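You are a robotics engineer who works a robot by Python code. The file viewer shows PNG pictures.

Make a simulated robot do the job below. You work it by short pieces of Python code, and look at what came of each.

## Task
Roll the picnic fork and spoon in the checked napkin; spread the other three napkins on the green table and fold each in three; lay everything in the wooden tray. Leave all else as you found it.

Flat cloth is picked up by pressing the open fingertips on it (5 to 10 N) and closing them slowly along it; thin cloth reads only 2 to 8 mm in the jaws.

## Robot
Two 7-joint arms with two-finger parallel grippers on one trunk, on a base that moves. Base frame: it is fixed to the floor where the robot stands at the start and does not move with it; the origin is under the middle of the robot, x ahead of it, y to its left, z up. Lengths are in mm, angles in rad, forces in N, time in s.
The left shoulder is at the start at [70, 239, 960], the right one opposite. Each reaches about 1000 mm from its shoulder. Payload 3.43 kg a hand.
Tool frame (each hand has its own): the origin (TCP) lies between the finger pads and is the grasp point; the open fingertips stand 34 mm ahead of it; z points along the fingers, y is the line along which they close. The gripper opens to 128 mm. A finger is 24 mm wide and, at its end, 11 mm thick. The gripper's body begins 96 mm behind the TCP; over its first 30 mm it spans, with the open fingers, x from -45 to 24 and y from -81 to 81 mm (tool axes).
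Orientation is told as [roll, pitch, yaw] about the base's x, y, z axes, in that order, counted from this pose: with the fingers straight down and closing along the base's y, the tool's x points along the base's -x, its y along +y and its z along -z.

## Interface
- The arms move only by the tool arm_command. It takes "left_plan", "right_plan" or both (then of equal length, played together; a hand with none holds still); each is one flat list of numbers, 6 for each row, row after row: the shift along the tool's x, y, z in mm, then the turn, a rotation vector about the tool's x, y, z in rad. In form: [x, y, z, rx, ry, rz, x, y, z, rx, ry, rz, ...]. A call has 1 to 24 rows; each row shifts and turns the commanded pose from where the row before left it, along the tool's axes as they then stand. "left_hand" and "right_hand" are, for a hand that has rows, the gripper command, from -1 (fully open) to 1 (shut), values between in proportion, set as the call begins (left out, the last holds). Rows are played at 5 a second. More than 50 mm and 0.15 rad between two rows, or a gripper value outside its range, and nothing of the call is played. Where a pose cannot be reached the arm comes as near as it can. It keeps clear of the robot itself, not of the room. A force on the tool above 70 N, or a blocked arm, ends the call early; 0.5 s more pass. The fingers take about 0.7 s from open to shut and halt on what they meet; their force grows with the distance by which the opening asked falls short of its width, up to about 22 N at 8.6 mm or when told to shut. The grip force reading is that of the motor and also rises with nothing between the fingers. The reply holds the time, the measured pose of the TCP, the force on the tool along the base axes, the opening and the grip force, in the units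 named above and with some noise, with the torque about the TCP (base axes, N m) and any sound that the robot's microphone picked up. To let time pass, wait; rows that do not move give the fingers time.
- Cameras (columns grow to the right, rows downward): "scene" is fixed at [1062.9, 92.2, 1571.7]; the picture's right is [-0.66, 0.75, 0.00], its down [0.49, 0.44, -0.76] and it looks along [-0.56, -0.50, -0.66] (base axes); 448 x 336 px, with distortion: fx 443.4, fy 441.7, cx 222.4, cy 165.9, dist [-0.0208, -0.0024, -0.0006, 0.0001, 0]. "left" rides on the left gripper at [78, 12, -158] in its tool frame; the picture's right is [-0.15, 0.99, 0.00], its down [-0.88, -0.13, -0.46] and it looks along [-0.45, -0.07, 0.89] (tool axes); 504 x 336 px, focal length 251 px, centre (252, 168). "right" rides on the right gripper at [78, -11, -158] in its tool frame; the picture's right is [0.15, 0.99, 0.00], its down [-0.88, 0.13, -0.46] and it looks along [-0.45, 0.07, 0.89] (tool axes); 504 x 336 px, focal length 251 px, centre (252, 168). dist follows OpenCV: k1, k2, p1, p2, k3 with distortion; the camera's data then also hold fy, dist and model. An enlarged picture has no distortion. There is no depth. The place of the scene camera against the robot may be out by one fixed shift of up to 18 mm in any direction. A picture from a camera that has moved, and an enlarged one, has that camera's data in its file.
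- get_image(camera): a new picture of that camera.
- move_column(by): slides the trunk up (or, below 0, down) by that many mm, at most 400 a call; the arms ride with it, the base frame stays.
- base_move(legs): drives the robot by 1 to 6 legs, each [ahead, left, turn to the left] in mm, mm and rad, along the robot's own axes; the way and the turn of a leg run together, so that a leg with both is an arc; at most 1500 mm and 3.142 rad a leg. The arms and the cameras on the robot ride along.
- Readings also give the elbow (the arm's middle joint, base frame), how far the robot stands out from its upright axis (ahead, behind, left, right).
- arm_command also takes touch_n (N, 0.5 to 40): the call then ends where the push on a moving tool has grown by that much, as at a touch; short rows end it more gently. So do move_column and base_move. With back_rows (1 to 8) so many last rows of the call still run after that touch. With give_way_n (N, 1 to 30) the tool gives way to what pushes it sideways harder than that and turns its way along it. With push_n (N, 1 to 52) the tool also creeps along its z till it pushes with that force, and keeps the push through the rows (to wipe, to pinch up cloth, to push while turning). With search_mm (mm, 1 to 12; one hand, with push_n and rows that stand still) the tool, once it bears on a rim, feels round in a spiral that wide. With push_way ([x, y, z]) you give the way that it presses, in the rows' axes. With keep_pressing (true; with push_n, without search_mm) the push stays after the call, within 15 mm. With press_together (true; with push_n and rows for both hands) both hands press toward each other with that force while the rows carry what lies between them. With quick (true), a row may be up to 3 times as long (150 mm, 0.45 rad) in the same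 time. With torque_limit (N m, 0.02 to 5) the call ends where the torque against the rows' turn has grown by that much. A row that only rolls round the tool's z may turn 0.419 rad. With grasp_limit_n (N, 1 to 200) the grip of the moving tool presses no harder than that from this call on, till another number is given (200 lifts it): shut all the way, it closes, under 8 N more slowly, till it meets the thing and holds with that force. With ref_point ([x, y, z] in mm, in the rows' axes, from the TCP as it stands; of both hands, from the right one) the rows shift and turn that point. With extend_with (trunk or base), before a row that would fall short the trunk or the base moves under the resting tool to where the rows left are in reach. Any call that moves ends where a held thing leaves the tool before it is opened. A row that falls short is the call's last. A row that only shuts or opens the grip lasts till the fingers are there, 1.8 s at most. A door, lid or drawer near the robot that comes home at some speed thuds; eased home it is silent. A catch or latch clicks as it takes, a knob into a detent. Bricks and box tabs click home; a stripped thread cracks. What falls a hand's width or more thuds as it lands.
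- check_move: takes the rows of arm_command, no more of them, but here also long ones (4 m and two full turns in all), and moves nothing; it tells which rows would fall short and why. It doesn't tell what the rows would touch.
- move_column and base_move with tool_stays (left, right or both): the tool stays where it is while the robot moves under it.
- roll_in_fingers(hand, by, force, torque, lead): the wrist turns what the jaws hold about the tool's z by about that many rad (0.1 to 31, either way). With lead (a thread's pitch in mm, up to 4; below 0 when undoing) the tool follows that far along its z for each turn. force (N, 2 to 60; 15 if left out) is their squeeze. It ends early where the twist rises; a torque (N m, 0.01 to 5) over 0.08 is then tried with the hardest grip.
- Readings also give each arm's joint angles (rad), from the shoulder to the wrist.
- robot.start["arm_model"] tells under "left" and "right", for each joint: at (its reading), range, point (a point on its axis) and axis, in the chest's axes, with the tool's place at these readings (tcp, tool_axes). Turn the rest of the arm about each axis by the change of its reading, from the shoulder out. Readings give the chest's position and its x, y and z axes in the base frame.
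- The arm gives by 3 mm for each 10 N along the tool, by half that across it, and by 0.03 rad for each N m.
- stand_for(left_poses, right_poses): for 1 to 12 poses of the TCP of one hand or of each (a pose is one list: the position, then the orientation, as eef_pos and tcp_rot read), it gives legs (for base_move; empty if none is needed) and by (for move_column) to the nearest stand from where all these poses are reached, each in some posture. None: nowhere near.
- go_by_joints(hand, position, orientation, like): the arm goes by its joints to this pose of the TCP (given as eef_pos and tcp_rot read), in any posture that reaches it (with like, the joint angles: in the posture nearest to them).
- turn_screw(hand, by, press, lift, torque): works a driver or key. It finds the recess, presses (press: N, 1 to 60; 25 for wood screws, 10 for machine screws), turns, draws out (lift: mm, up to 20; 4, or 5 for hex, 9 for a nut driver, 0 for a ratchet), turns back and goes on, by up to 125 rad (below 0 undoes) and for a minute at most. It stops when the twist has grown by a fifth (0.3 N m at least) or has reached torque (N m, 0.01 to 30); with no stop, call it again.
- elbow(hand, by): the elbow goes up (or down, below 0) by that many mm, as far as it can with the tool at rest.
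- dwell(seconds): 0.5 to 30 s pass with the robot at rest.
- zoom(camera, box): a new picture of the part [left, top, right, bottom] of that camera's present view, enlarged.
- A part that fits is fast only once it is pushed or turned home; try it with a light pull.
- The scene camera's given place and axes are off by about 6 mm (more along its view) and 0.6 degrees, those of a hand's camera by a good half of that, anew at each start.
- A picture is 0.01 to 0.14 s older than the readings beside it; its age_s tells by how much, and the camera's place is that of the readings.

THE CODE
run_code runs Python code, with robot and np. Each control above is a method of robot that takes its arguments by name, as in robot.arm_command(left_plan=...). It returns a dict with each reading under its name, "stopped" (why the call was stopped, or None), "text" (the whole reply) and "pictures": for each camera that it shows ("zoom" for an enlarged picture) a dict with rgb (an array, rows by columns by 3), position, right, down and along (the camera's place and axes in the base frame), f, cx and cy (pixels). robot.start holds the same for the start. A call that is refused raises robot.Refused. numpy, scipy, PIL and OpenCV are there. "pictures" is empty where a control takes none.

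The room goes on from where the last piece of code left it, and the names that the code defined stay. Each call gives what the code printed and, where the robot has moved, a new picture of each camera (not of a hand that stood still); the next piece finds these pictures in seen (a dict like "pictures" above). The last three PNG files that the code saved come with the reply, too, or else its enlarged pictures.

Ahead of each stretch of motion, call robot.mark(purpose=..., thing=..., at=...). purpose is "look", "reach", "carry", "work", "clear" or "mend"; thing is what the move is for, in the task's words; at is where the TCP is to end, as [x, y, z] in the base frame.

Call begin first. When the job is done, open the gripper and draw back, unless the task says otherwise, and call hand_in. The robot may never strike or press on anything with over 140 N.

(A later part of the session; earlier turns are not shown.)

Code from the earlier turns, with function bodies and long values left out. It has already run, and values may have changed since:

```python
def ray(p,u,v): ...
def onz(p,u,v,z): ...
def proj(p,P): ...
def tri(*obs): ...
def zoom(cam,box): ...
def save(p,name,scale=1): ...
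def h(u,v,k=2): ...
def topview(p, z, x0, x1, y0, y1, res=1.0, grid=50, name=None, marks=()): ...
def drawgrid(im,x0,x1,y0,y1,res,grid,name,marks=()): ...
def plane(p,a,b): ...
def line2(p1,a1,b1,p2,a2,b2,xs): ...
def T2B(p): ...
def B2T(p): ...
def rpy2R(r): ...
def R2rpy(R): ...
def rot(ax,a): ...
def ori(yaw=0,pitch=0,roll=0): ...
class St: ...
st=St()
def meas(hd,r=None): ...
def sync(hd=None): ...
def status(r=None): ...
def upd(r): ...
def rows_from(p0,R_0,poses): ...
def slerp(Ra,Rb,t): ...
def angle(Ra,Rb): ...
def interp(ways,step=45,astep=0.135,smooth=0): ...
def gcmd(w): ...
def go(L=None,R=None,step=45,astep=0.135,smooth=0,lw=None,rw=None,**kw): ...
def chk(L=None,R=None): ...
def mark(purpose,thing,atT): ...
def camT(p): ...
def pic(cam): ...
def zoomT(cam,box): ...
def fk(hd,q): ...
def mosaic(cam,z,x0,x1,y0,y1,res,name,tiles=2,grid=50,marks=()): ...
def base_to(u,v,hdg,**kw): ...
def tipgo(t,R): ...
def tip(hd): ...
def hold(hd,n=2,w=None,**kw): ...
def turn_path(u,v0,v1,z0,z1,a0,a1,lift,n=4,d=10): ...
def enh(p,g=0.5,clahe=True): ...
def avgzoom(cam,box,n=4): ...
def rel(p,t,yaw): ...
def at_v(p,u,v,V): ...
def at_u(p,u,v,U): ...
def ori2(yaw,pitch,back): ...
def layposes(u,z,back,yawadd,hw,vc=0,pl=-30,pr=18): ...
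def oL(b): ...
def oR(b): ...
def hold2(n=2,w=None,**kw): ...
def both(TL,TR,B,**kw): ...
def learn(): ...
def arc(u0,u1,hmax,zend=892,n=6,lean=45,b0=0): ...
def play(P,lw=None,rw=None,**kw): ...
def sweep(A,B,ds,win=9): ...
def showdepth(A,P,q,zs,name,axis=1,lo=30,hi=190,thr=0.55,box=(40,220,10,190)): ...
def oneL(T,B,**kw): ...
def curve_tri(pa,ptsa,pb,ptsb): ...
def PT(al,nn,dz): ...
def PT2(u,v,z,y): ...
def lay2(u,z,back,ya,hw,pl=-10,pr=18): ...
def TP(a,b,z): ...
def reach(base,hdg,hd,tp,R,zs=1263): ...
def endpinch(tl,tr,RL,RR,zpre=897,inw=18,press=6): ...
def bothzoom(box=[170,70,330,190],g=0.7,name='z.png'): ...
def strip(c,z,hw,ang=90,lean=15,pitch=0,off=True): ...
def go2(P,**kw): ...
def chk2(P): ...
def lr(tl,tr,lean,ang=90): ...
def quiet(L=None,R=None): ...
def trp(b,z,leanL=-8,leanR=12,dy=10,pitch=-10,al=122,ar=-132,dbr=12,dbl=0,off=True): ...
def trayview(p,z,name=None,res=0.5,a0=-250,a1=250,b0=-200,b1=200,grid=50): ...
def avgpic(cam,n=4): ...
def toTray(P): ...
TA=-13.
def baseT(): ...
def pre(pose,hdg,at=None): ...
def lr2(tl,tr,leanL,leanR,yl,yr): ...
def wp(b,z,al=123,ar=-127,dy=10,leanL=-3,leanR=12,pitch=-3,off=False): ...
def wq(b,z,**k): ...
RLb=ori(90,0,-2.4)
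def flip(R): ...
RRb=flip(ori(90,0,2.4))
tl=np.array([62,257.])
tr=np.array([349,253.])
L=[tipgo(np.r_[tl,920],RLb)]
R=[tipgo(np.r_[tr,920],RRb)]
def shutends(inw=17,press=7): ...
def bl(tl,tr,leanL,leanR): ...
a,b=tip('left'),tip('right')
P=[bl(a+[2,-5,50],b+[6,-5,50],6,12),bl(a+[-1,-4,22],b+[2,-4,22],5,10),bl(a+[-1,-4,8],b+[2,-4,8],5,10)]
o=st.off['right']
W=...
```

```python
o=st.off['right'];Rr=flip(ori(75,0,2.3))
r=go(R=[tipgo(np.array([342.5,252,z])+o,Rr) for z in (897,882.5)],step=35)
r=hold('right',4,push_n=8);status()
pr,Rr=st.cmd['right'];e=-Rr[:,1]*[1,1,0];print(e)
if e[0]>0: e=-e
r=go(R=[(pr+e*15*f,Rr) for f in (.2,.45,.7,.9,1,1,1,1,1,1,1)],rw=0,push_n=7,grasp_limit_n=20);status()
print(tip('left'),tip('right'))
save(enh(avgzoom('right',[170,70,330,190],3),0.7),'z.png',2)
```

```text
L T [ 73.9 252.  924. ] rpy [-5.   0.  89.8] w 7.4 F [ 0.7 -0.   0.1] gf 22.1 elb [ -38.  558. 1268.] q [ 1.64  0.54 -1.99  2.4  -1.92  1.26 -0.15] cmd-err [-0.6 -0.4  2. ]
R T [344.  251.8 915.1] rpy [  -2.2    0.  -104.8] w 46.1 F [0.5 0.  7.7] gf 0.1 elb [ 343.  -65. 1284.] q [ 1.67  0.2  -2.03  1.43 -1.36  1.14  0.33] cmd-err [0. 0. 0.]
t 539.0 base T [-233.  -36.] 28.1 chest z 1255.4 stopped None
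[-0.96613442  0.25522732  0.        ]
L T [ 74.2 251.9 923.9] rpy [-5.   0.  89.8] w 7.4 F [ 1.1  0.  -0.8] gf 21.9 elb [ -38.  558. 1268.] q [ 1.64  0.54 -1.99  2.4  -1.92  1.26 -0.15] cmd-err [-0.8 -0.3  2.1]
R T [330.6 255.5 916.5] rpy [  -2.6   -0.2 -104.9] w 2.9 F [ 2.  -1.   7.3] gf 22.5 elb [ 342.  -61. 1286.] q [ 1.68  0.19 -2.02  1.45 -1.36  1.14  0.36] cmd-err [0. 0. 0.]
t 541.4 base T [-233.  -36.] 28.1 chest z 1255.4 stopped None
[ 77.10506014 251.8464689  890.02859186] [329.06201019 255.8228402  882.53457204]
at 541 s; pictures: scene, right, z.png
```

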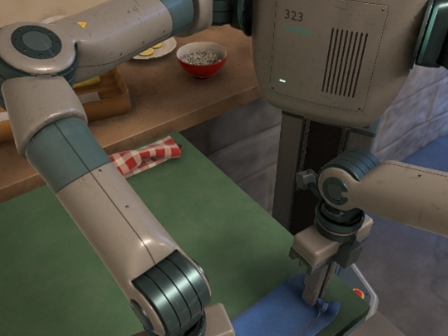

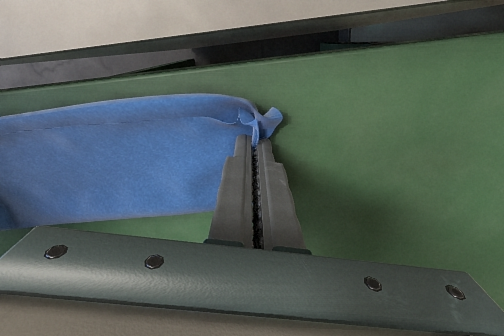

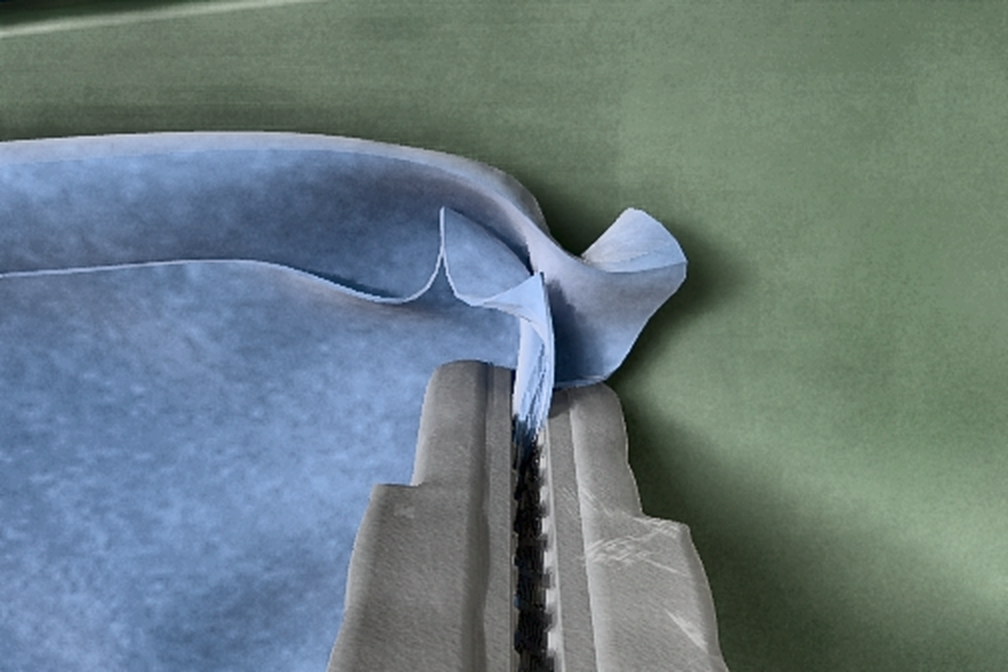

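```python
def bl(tl,tr,leanL,leanR,y=-13): return tipgo(np.array(tl)+st.off['left'],ori(90,0,-leanL)),tipgo(np.array(tr)+st.off['right'],flip(ori(90+y,0,leanR)))
mark('carry','blue napkin',[85,240,1005])
P=[bl([77,251,900],[330,255,898],5,7),bl([79,248,930],[334,252,930],6,11),bl([85,240,975],[340,244,975],6,12)]
if chk2(P):
    r=go2(P+[P[-1]],step=22,astep=0.08);status();print(np.linalg.norm(tip('left')-tip('right')))
    bothzoom([110,50,390,236])
    save(enh(avgzoom('scene',[170,200,350,335],3),0.7),'hs.png',2)
```

```text
every row is in reach
L T [  82.   239.1 1008.4] rpy [-6.1 -0.2 89.8] w 7.4 F [ 1.7 -0.2 -1.2] gf 22.2 elb [ -38.  548. 1333.] q [ 1.8   0.52 -1.86  2.43 -1.69  1.3  -0.15] cmd-err [-1.2  0.3  2.4]
R T [ 347.3  243.2 1008.1] rpy [ -12.    -0.3 -102.9] w 2.9 F [-1.  -0.   0.5] gf 21.3 elb [ 352.  -98. 1313.] q [ 1.74  0.28 -1.88  1.39 -1.15  1.31  0.15] cmd-err [ 1.  -0.4  2.4]
t 543.6 base T [-233.  -36.] 28.1 chest z 1253.9 stopped None
254.78083583646435
at 544 s; pictures: scene, right, left, z.png, hs.png
```

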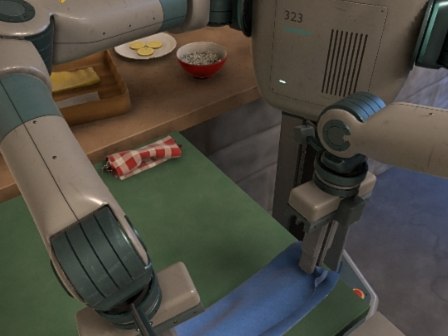

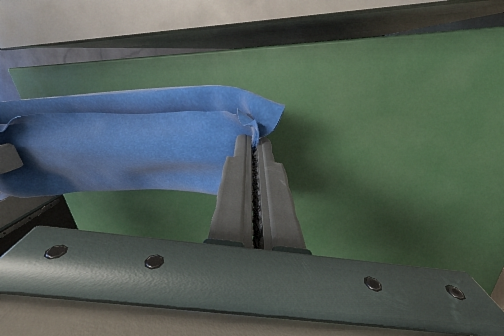

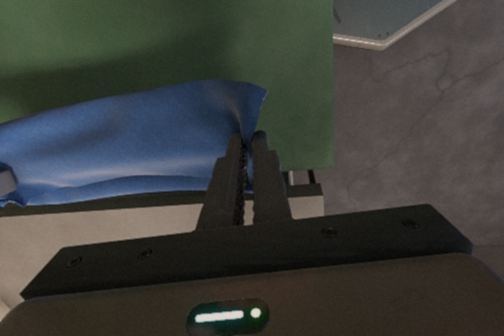

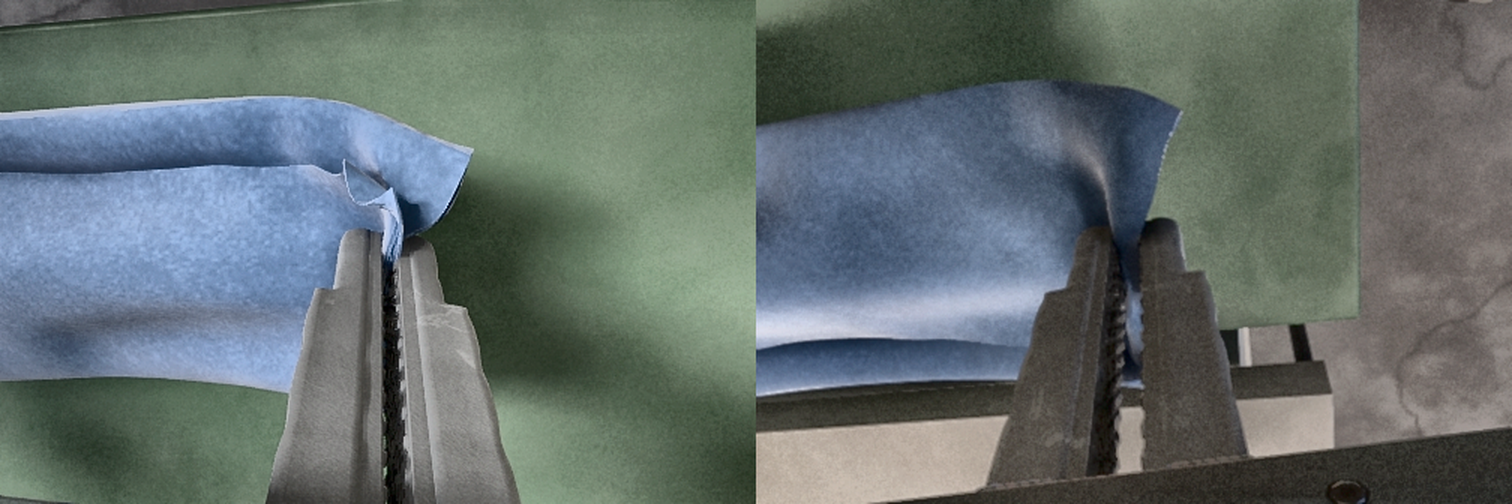

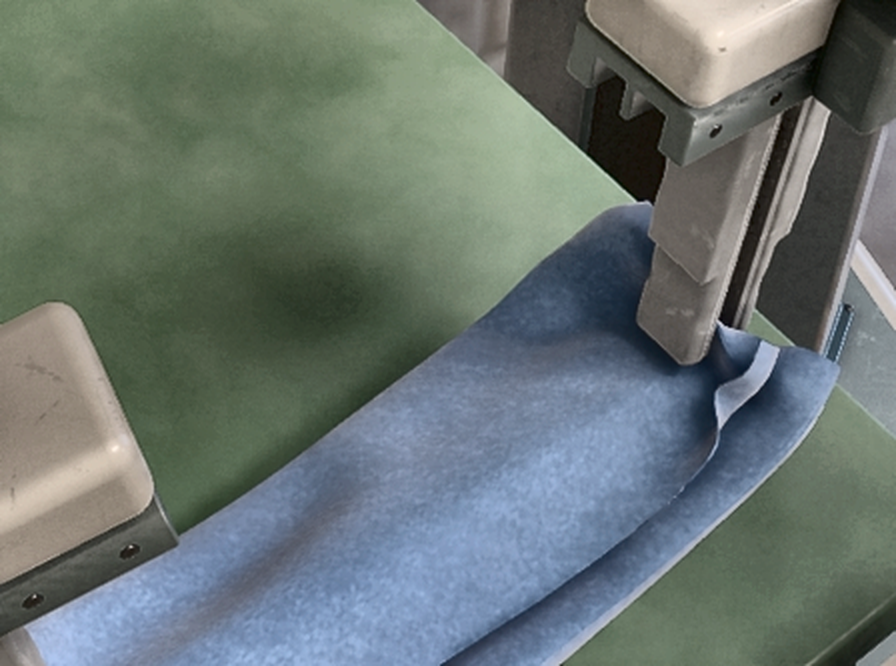

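```python
def bp(b,z,al=122,ar=-133,dy=12,leanL=-6,leanR=12,pitch=-6,yr=-8,off=False):
    o=st.off if off else {'left':0,'right':0}
    return tipgo(TP(al,b,z)+o['left'],ori(TA-90+dy,pitch,-leanL)),tipgo(TP(ar,b+3,z)+o['right'],flip(ori(TA-90+yr,pitch,leanR)))
def mid(c,ang,z,leanL,dy,pitch):
    e=np.array([np.cos(np.radians(ang)),np.sin(np.radians(ang)),0]);c=np.array([c[0],c[1],z],float)
    return tipgo(c+e*127.5,ori(ang-90+dy,pitch,-leanL)),tipgo(c-e*127.5,flip(ori(ang-90-10,pitch,12)))
HD=-87;at=(-228,-38)
P0=[bl([100,215,1050],[355,219,1050],5,12)]
PB=[mid((-70,-580),45,1055,4,2,0),mid((40,-625),22,1055,1,5,-2),mid((150,-655),2,1045,-3,9,-4),bp(60,1030)]
PB2=[bp(60,975),bp(76,932),bp(76,930,al=158,ar=-163,dy=18,leanR=9),bp(55,1015,al=135,ar=-175,dy=18,leanR=10)]
print(quiet(L=[P0[0][0]]+[pre(p[0],HD,at) for p in PB+PB2],R=[P0[0][1]]+[pre(p[1],HD,at) for p in PB+PB2]))
c,h0=baseT()
for p in P0[0]: print(np.round(np.r_[at,0]+rot('z',HD-h0)@(p[0]-np.r_[c,0])))
```

```text
ok
[-141. -442. 1086.]
[-252. -685. 1086.]
at 544 s; pictures: scene
```

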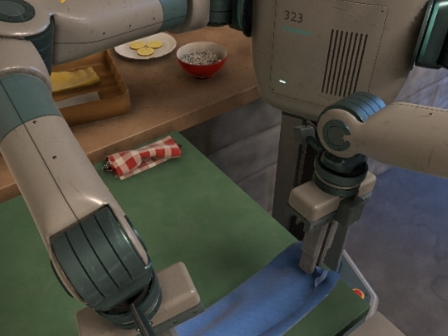

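```python
learn()
mark('carry','blue napkin',TP(122,76,966))
P0=[mid((220,260),172,1030,5,0,0),mid((225,325),152,1060,4,0,0)]
if chk2(P0):
    r=go2(P0,step=40,smooth=1)
    r=base_to(at[0],at[1],HD);status();print(tip('left'),tip('right'))
    bothzoom([110,50,390,236])
```

```text
every row is in reach
L T [   8.9 -531.5 1091.8] rpy [ -4.   -0.2 -53.2] w 4.2 F [-2.2 -1.1 -0.5] gf 22.3 elb [ 327. -374. 1355.] q [ 1.92  0.84 -1.8   2.16 -1.38  1.41 -1.26] cmd-err [0. 0. 0.]
R T [-201.1 -687.3 1090.9] rpy [-11.9  -0.2 117.1] w 2.7 F [1.2 0.4 1.2] gf 21.4 elb [-531. -530. 1372.] q [ 1.88  0.28 -1.89  1.42 -1.07  1.28  0.6 ] cmd-err [0. 0. 0.]
t 550.3 base T [-228.  -42.] -87.0 chest z 1254.0 stopped None
[   7.10222795 -533.05185247 1057.88353732] [-194.88972645 -684.03043118 1057.63298984]
at 550 s; pictures: scene, right, left, z.png
```

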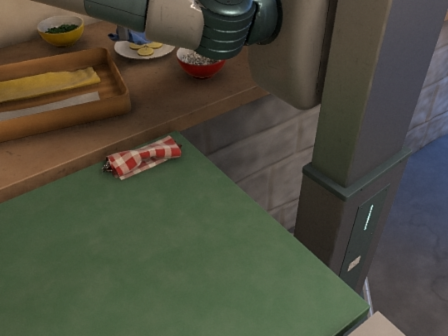

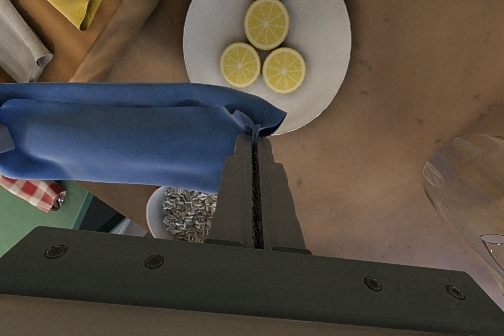

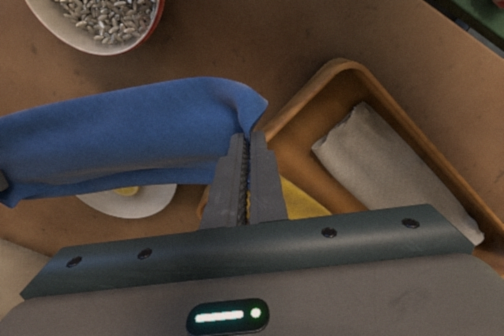

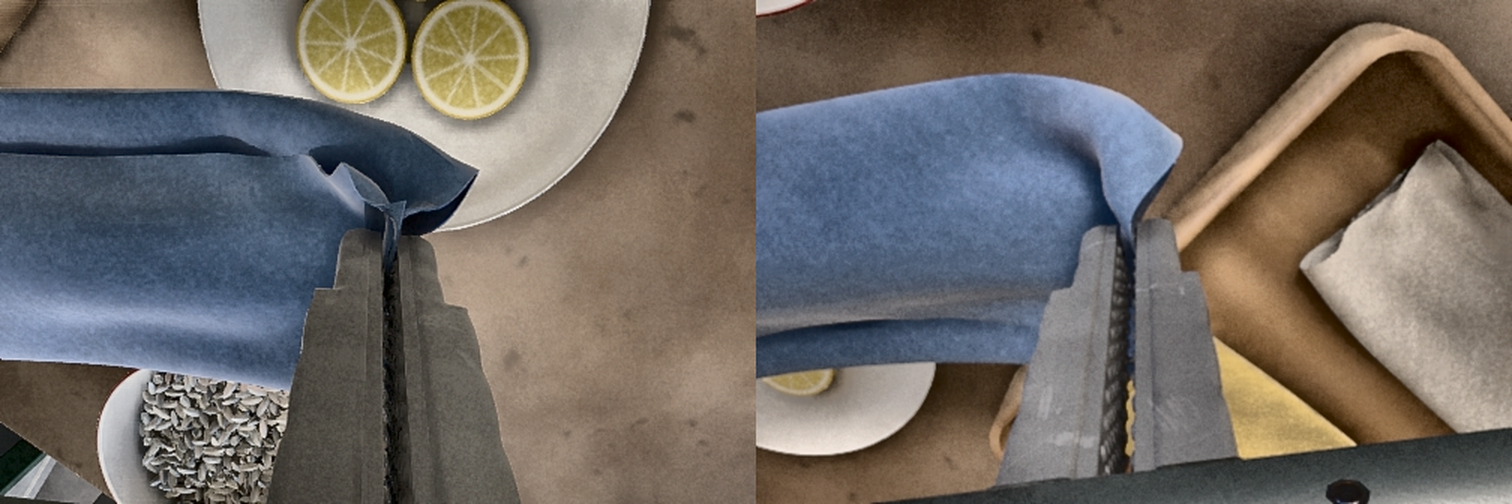

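```python
P=[mid((20,-635),20,1052,1,4,-2),mid((140,-665),0,1040,-3,9,-4),bp(72,1015)]
if chk2(P+PB2):
    r=go2(P+[P[-1]],step=40,smooth=1);status();learn()
    trayview(avgpic('left',2),914,'tl.png');trayview(avgpic('right',2),914,'tr.png')
    save(enh(avgzoom('scene',[0,10,160,130],3),0.7),'hs.png',2)
```

```text
every row is in reach
L T [ 334.7 -712.6 1048.3] rpy [  5.6  -5.9 -90.9] w 4.2 F [-2.8 -0.1 -1.2] gf 21.6 elb [ 359. -349. 1304.] q [ 1.78  0.95 -1.85  1.27 -1.55  1.43 -2.89] cmd-err [-1.1 -0.8  0.3]
R T [  85.  -655.9 1048.5] rpy [-12.4   6.2  69.2] w 2.7 F [2.8 0.1 0.2] gf 21.8 elb [-263. -488. 1362.] q [ 1.88 -0.36 -2.03  1.01 -1.14  1.07  1.68] cmd-err [-2.4 -0.8 -0.4]
t 553.3 base T [-228.  -42.] -86.9 chest z 1254.6 stopped None
at 553 s; pictures: scene, right, left, tl.png, tr.png, hs.png
```

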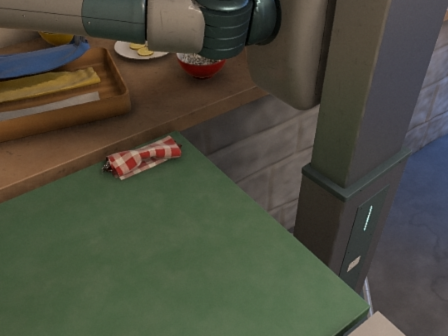

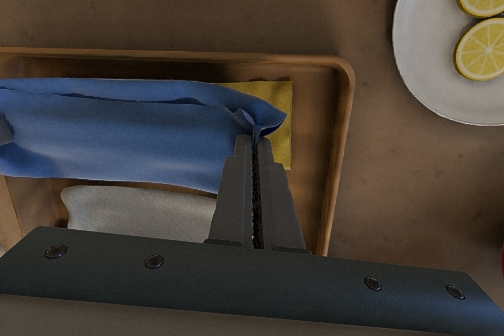

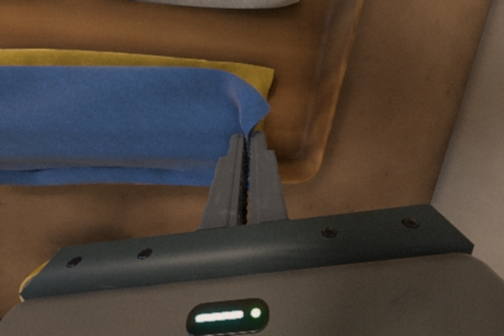

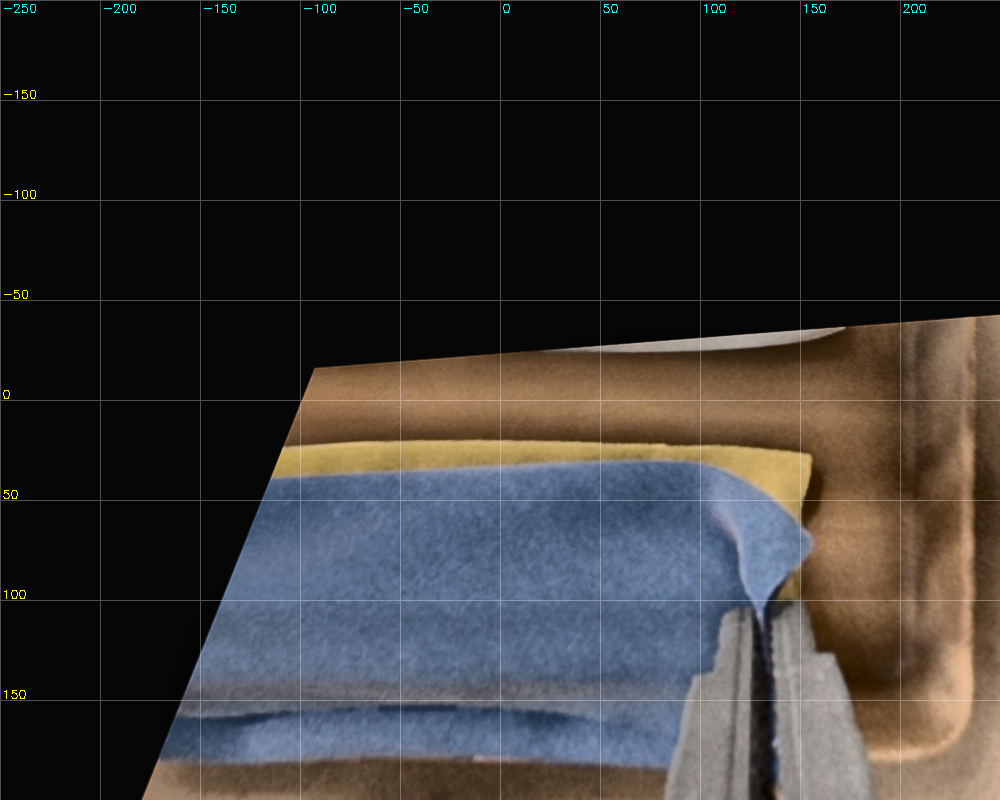

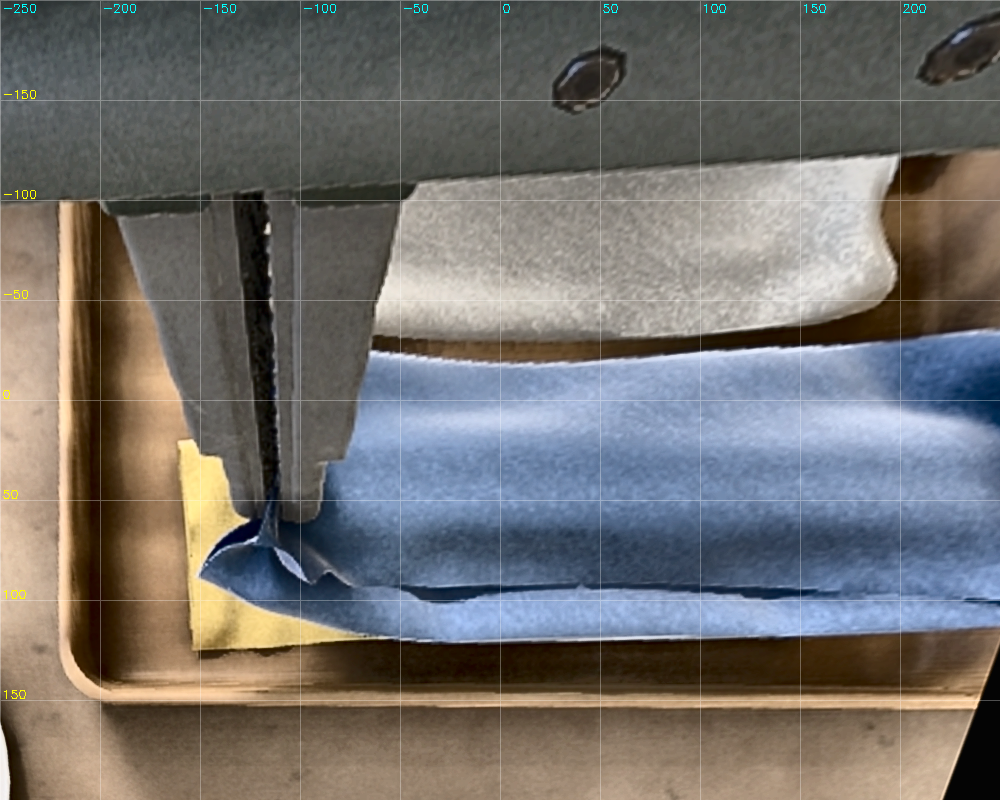

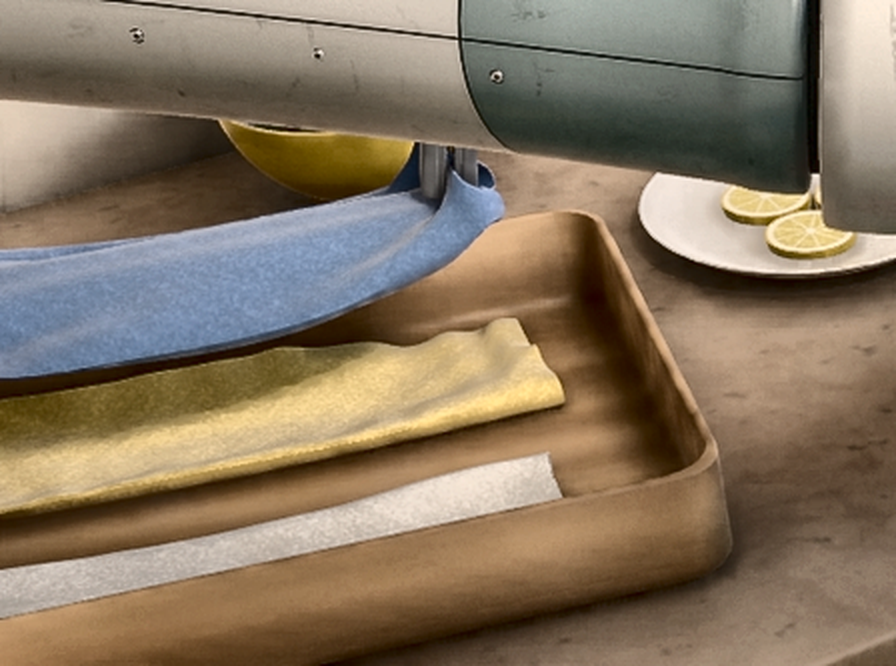

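```python
def bq(b,z,**k): return bp(b,z,off=True,**k)
st.off['left']*=0;st.off['right']*=0
P=[bq(66,975,al=121,ar=-131),bq(70,952,al=121,ar=-131),bq(78,938,al=121,ar=-131),bq(82,929,al=122,ar=-132)]
if chk2(P):
    r=go2(P+[P[-1]],step=25);status();learn();print(toTray(tip('left')),toTray(tip('right')))
    bothzoom([110,30,390,216])
    save(enh(avgzoom('scene',[0,30,140,135],3),0.7),'hs.png',2)
```

```text
every row is in reach
L T [ 332.8 -722.1  962.3] rpy [  5.6  -5.9 -90.8] w 4.2 F [-2.5 -0.  -0.9] gf 22.0 elb [ 352. -364. 1267.] q [ 1.64  0.92 -1.87  1.23 -1.57  1.28 -2.89] cmd-err [-1.4 -1.1  0.3]
R T [  83.5 -665.9  961.7] rpy [-12.1   6.1  69.3] w 2.7 F [2.4 0.4 0.6] gf 21.8 elb [-259. -500. 1288.] q [ 1.69 -0.37 -2.02  0.95 -1.32  1.05  1.69] cmd-err [-2.1 -0.9  0.4]
t 554.8 base T [-228.  -42.] -86.9 chest z 1254.9 stopped None
[122.87238437  80.62909419 928.64246638] [-130.07904933   83.70375701  928.64065407]
at 555 s; pictures: scene, right, left, z.png, hs.png
```

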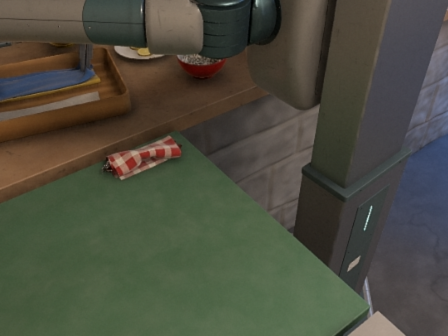

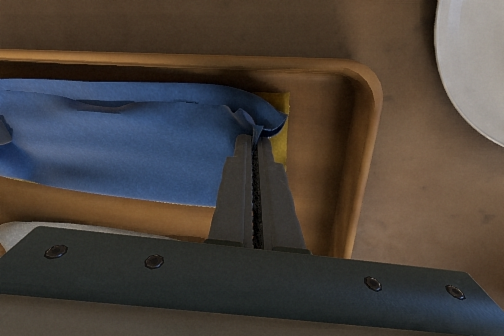

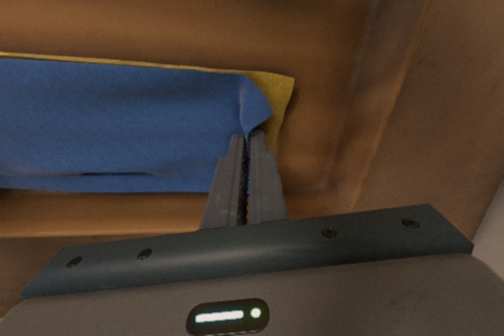

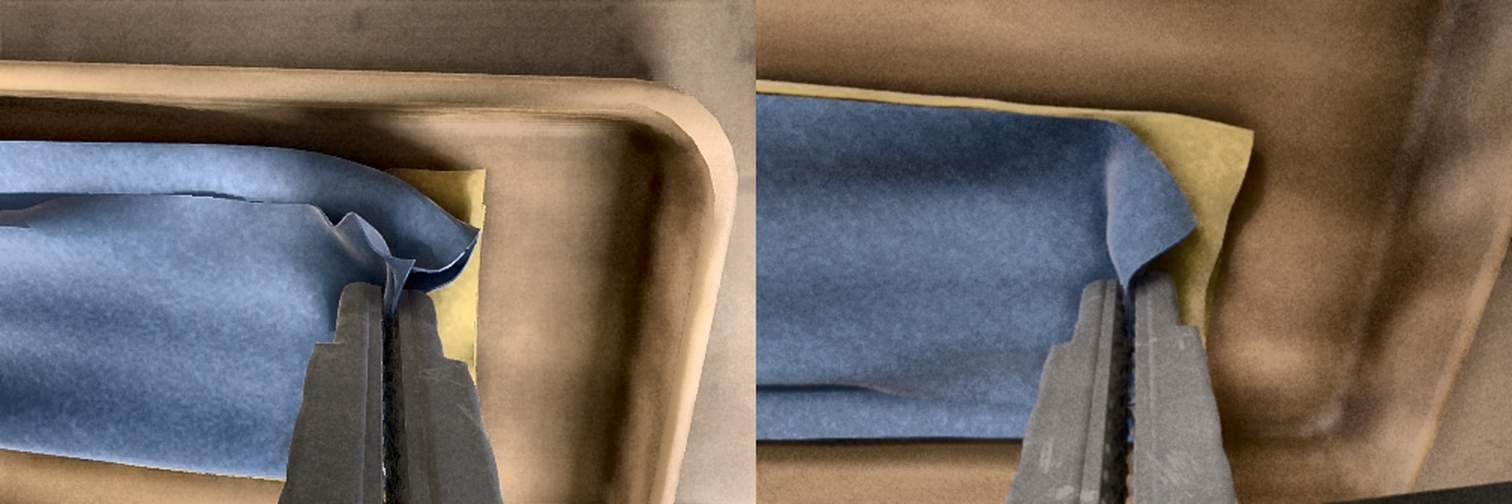

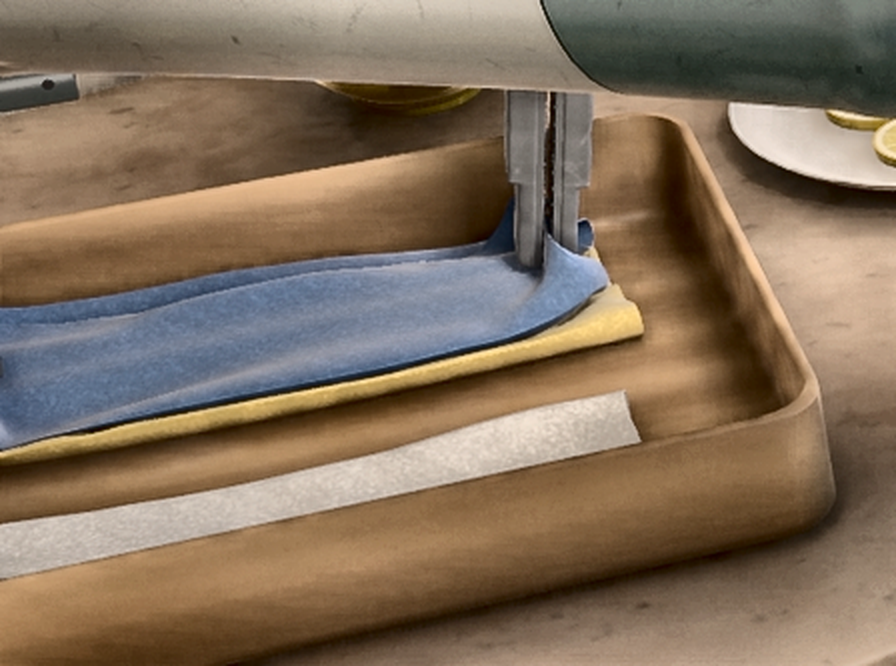

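```python
st.off['left']*=0.3;st.off['right']*=0.3
mark('clear','blue napkin',TP(135,55,1050))
P=[bq(82,927,al=122,ar=-131),bq(82,926,al=126,ar=-135),bq(82,926,al=141,ar=-149,dy=15,leanR=12),bq(82,927,al=160,ar=-166,dy=18,leanR=10),bq(78,965,al=157,ar=-165,dy=18,leanR=10),bq(55,1015,al=135,ar=-180,dy=18,leanL=-4,leanR=11)]
if chk2(P):
    r=go2(P,step=40,lw=22,rw=22,grasp_limit_n=200);status();learn()
    trayview(avgpic('left'),920,'tl.png');trayview(avgpic('right'),920,'tr.png')
    save(enh(avgzoom('scene',[0,30,140,135],3),0.7),'hs.png',2)
```

```text
every row is in reach
L T [ 350.2 -700.2 1049.4] rpy [  4.1  -6.1 -84.8] w 22.1 F [-0.6 -1.3 -0.9] gf 0.1 elb [ 368. -336. 1304.] q [ 1.79  0.98 -1.86  1.28 -1.53  1.43 -2.82] cmd-err [ 0.4 -0.1 -0.6]
R T [  39.7 -629.2 1048. ] rpy [-10.8   5.9  69.3] w 21.7 F [0.3 0.1 0.6] gf 0.1 elb [-314. -509. 1371.] q [ 1.89 -0.23 -1.95  1.27 -1.28  1.1   1.83] cmd-err [ 1.  -0.9  0.3]
t 557.6 base T [-228.  -42.] -86.9 chest z 1254.5 stopped None
at 558 s; pictures: scene, right, left, tl.png, tr.png, hs.png
```

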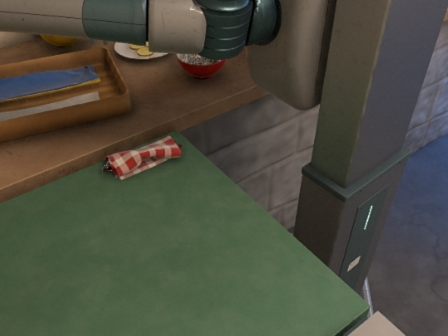

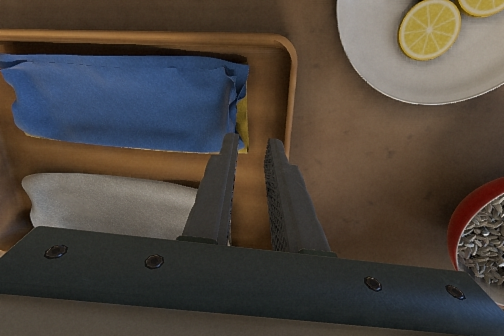

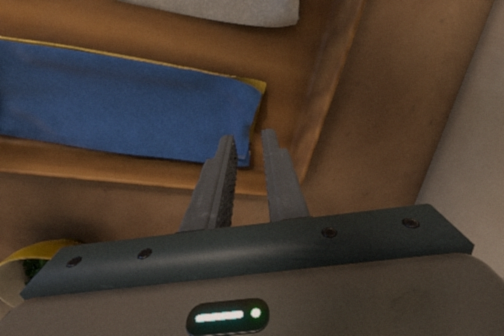

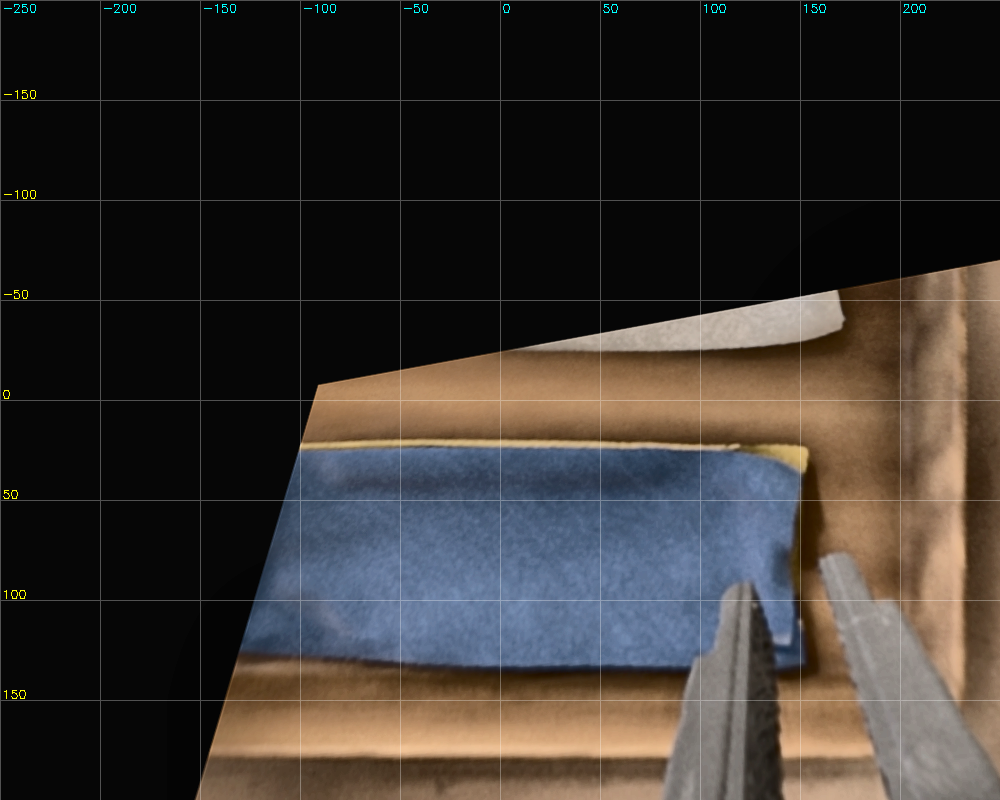

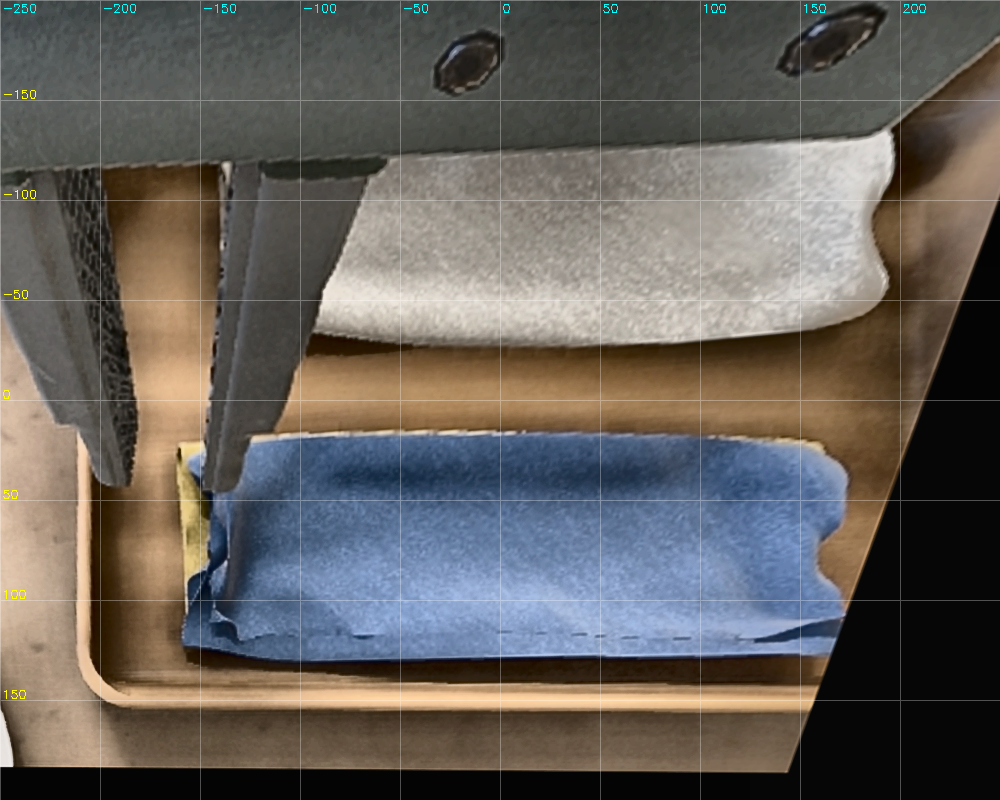

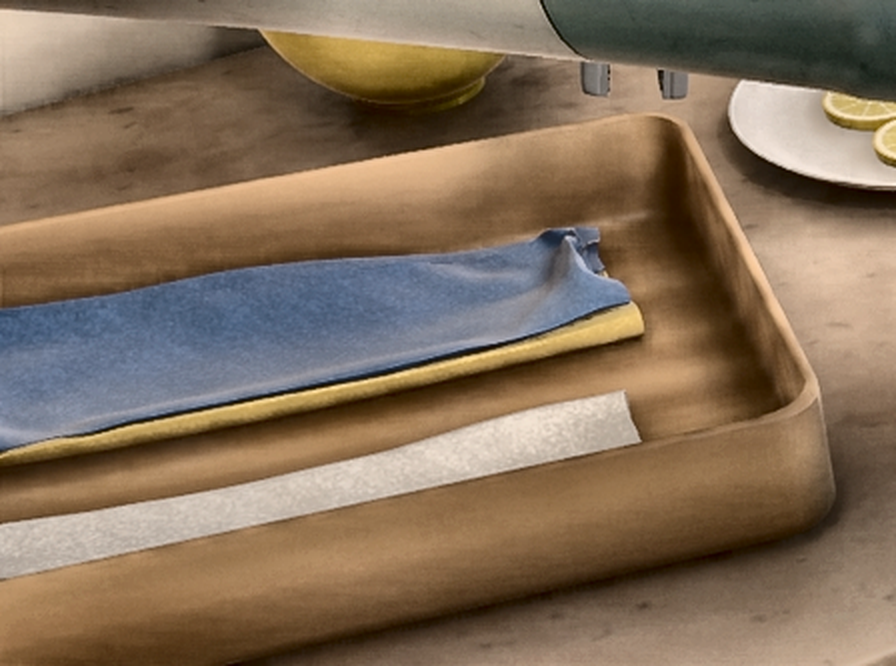

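```python
BE=avgzoom('right',[170,50,310,160],5);save(enh(BE,0.6),'z.png',2)
BS=avgzoom('scene',[62,55,110,91],5);save(enh(BS,0.7),'hs.png',2)
mosaic('scene',895,-10,250,-350,-190,0.28,'m.png',tiles=2,grid=20);
```

```text
at 558 s; pictures: z.png, hs.png, m.png
```

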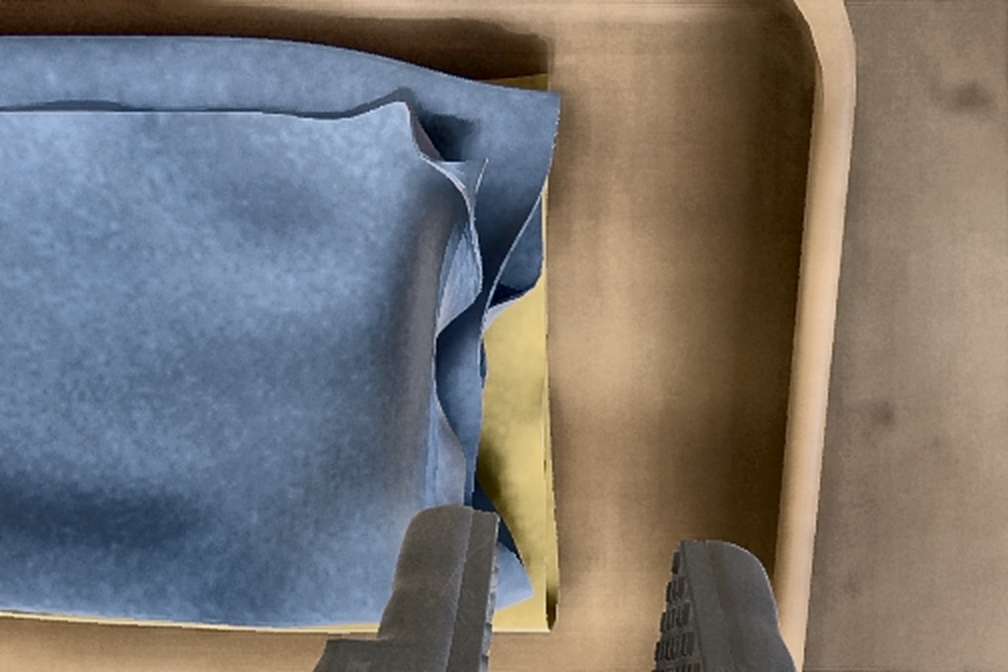

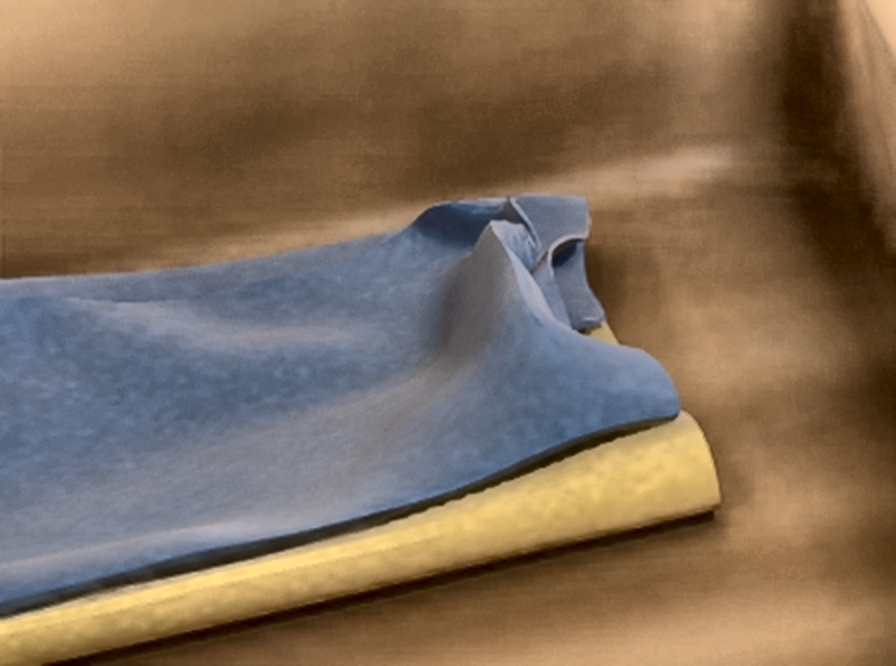

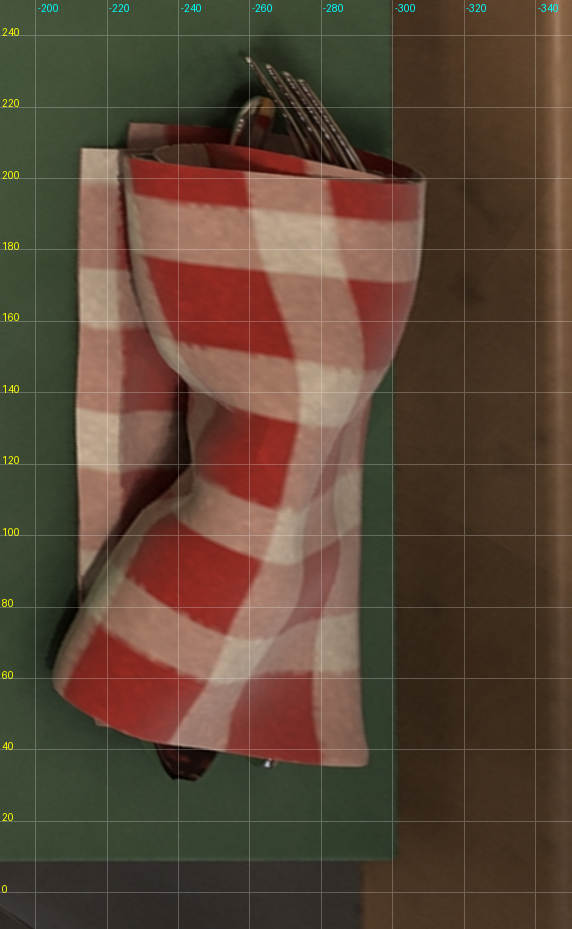

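```python
Rs=flip(ori(TA-90-3,-4,8));o=st.off['right']
mark('mend','blue napkin',TP(-152,82,950))
W=[tipgo(TP(a_,82,z)+o,Rs) for a_,z in ((-125,975),(-118,938),(-128,931),(-141,924),(-150,918))]
print(quiet(R=W+[tipgo(TP(-150,82,905),Rs)]))
Rs=flip(ori(TA-90-3,-6,10))
W=[tipgo(TP(a_,82,z)+o,Rs) for a_,z in ((-128,975),(-118,938),(-128,931),(-141,924),(-150,918))]
print(quiet(R=W+[tipgo(TP(-150,82,905),Rs)]))
```

```text
r2 joint 2  34.0/0.0
ok
at 558 s; pictures: scene
```

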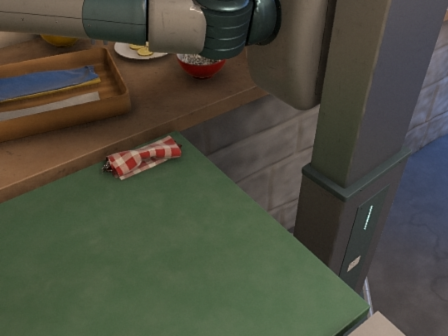

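```python
r=go(R=W,step=35,rw=3,grasp_limit_n=200);status()
r=hold('right',4,push_n=5);status();print(toTray(tip('right')))
mark('clear','blue napkin',TP(-165,60,1040))
W2=[tipgo(TP(-156,82,935),Rs),tipgo(TP(-165,60,1005),Rs)]
if quiet(R=W2)=='ok':
    r=go(R=W2);status()
BE=avgzoom('right',[170,50,330,170],5);save(enh(BE,0.6),'z.png',2)
BS=avgzoom('scene',[62,55,110,91],5);save(enh(BS,0.7),'hs.png',2)
```

```text
L T [ 350.2 -700.2 1049.3] rpy [  4.1  -6.1 -84.8] w 22.1 F [-0.9 -0.6 -0.7] gf 0.0 elb [ 368. -336. 1303.] q [ 1.79  0.99 -1.85  1.28 -1.53  1.43 -2.82] cmd-err [ 0.4 -0.1 -0.5]
R T [  65.  -659.5  950.8] rpy [-9.7  6.  74.2] w 2.0 F [0.9 0.3 0.8] gf 0.1 elb [-285. -514. 1250.] q [ 1.58 -0.3  -1.82  1.   -1.55  1.2   1.65] cmd-err [ 1.1 -2.   0.8]
t 560.2 base T [-228.  -42.] -86.9 chest z 1254.5 stopped None
L T [ 350.3 -700.2 1049.3] rpy [  4.1  -6.1 -84.8] w 22.1 F [-0.8 -0.3 -1.1] gf 0.0 elb [ 368. -336. 1303.] q [ 1.79  0.99 -1.85  1.28 -1.53  1.43 -2.82] cmd-err [ 0.3 -0.2 -0.5]
R T [  66.1 -660.6  947.4] rpy [-9.7  6.  74.2] w 2.0 F [0.5 0.3 1.3] gf 0.1 elb [-283. -513. 1247.] q [ 1.57 -0.3  -1.82  0.99 -1.56  1.2   1.64] cmd-err [0. 0. 0.]
t 561.2 base T [-228.  -42.] -86.9 chest z 1254.5 stopped None
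[-149.30259963   81.77199159  914.06896764]
L T [ 350.3 -700.5 1049.1] rpy [  4.1  -6.1 -84.8] w 22.1 F [-1.5 -0.2 -0.8] gf 0.1 elb [ 368. -336. 1303.] q [ 1.79  0.98 -1.85  1.28 -1.53  1.43 -2.82] cmd-err [ 0.2  0.1 -0.3]
R T [  54.1 -635.9 1037.2] rpy [-10.2   6.1  74.1] w 2.0 F [ 0.4 -0.   0.5] gf 0.0 elb [-311. -521. 1309.] q [ 1.72 -0.23 -1.74  1.18 -1.5   1.28  1.74] cmd-err [1.4 0.2 1.1]
t 562.4 base T [-228.  -42.] -86.9 chest z 1254.5 stopped None
at 562 s; pictures: scene, right, z.png, hs.png
```

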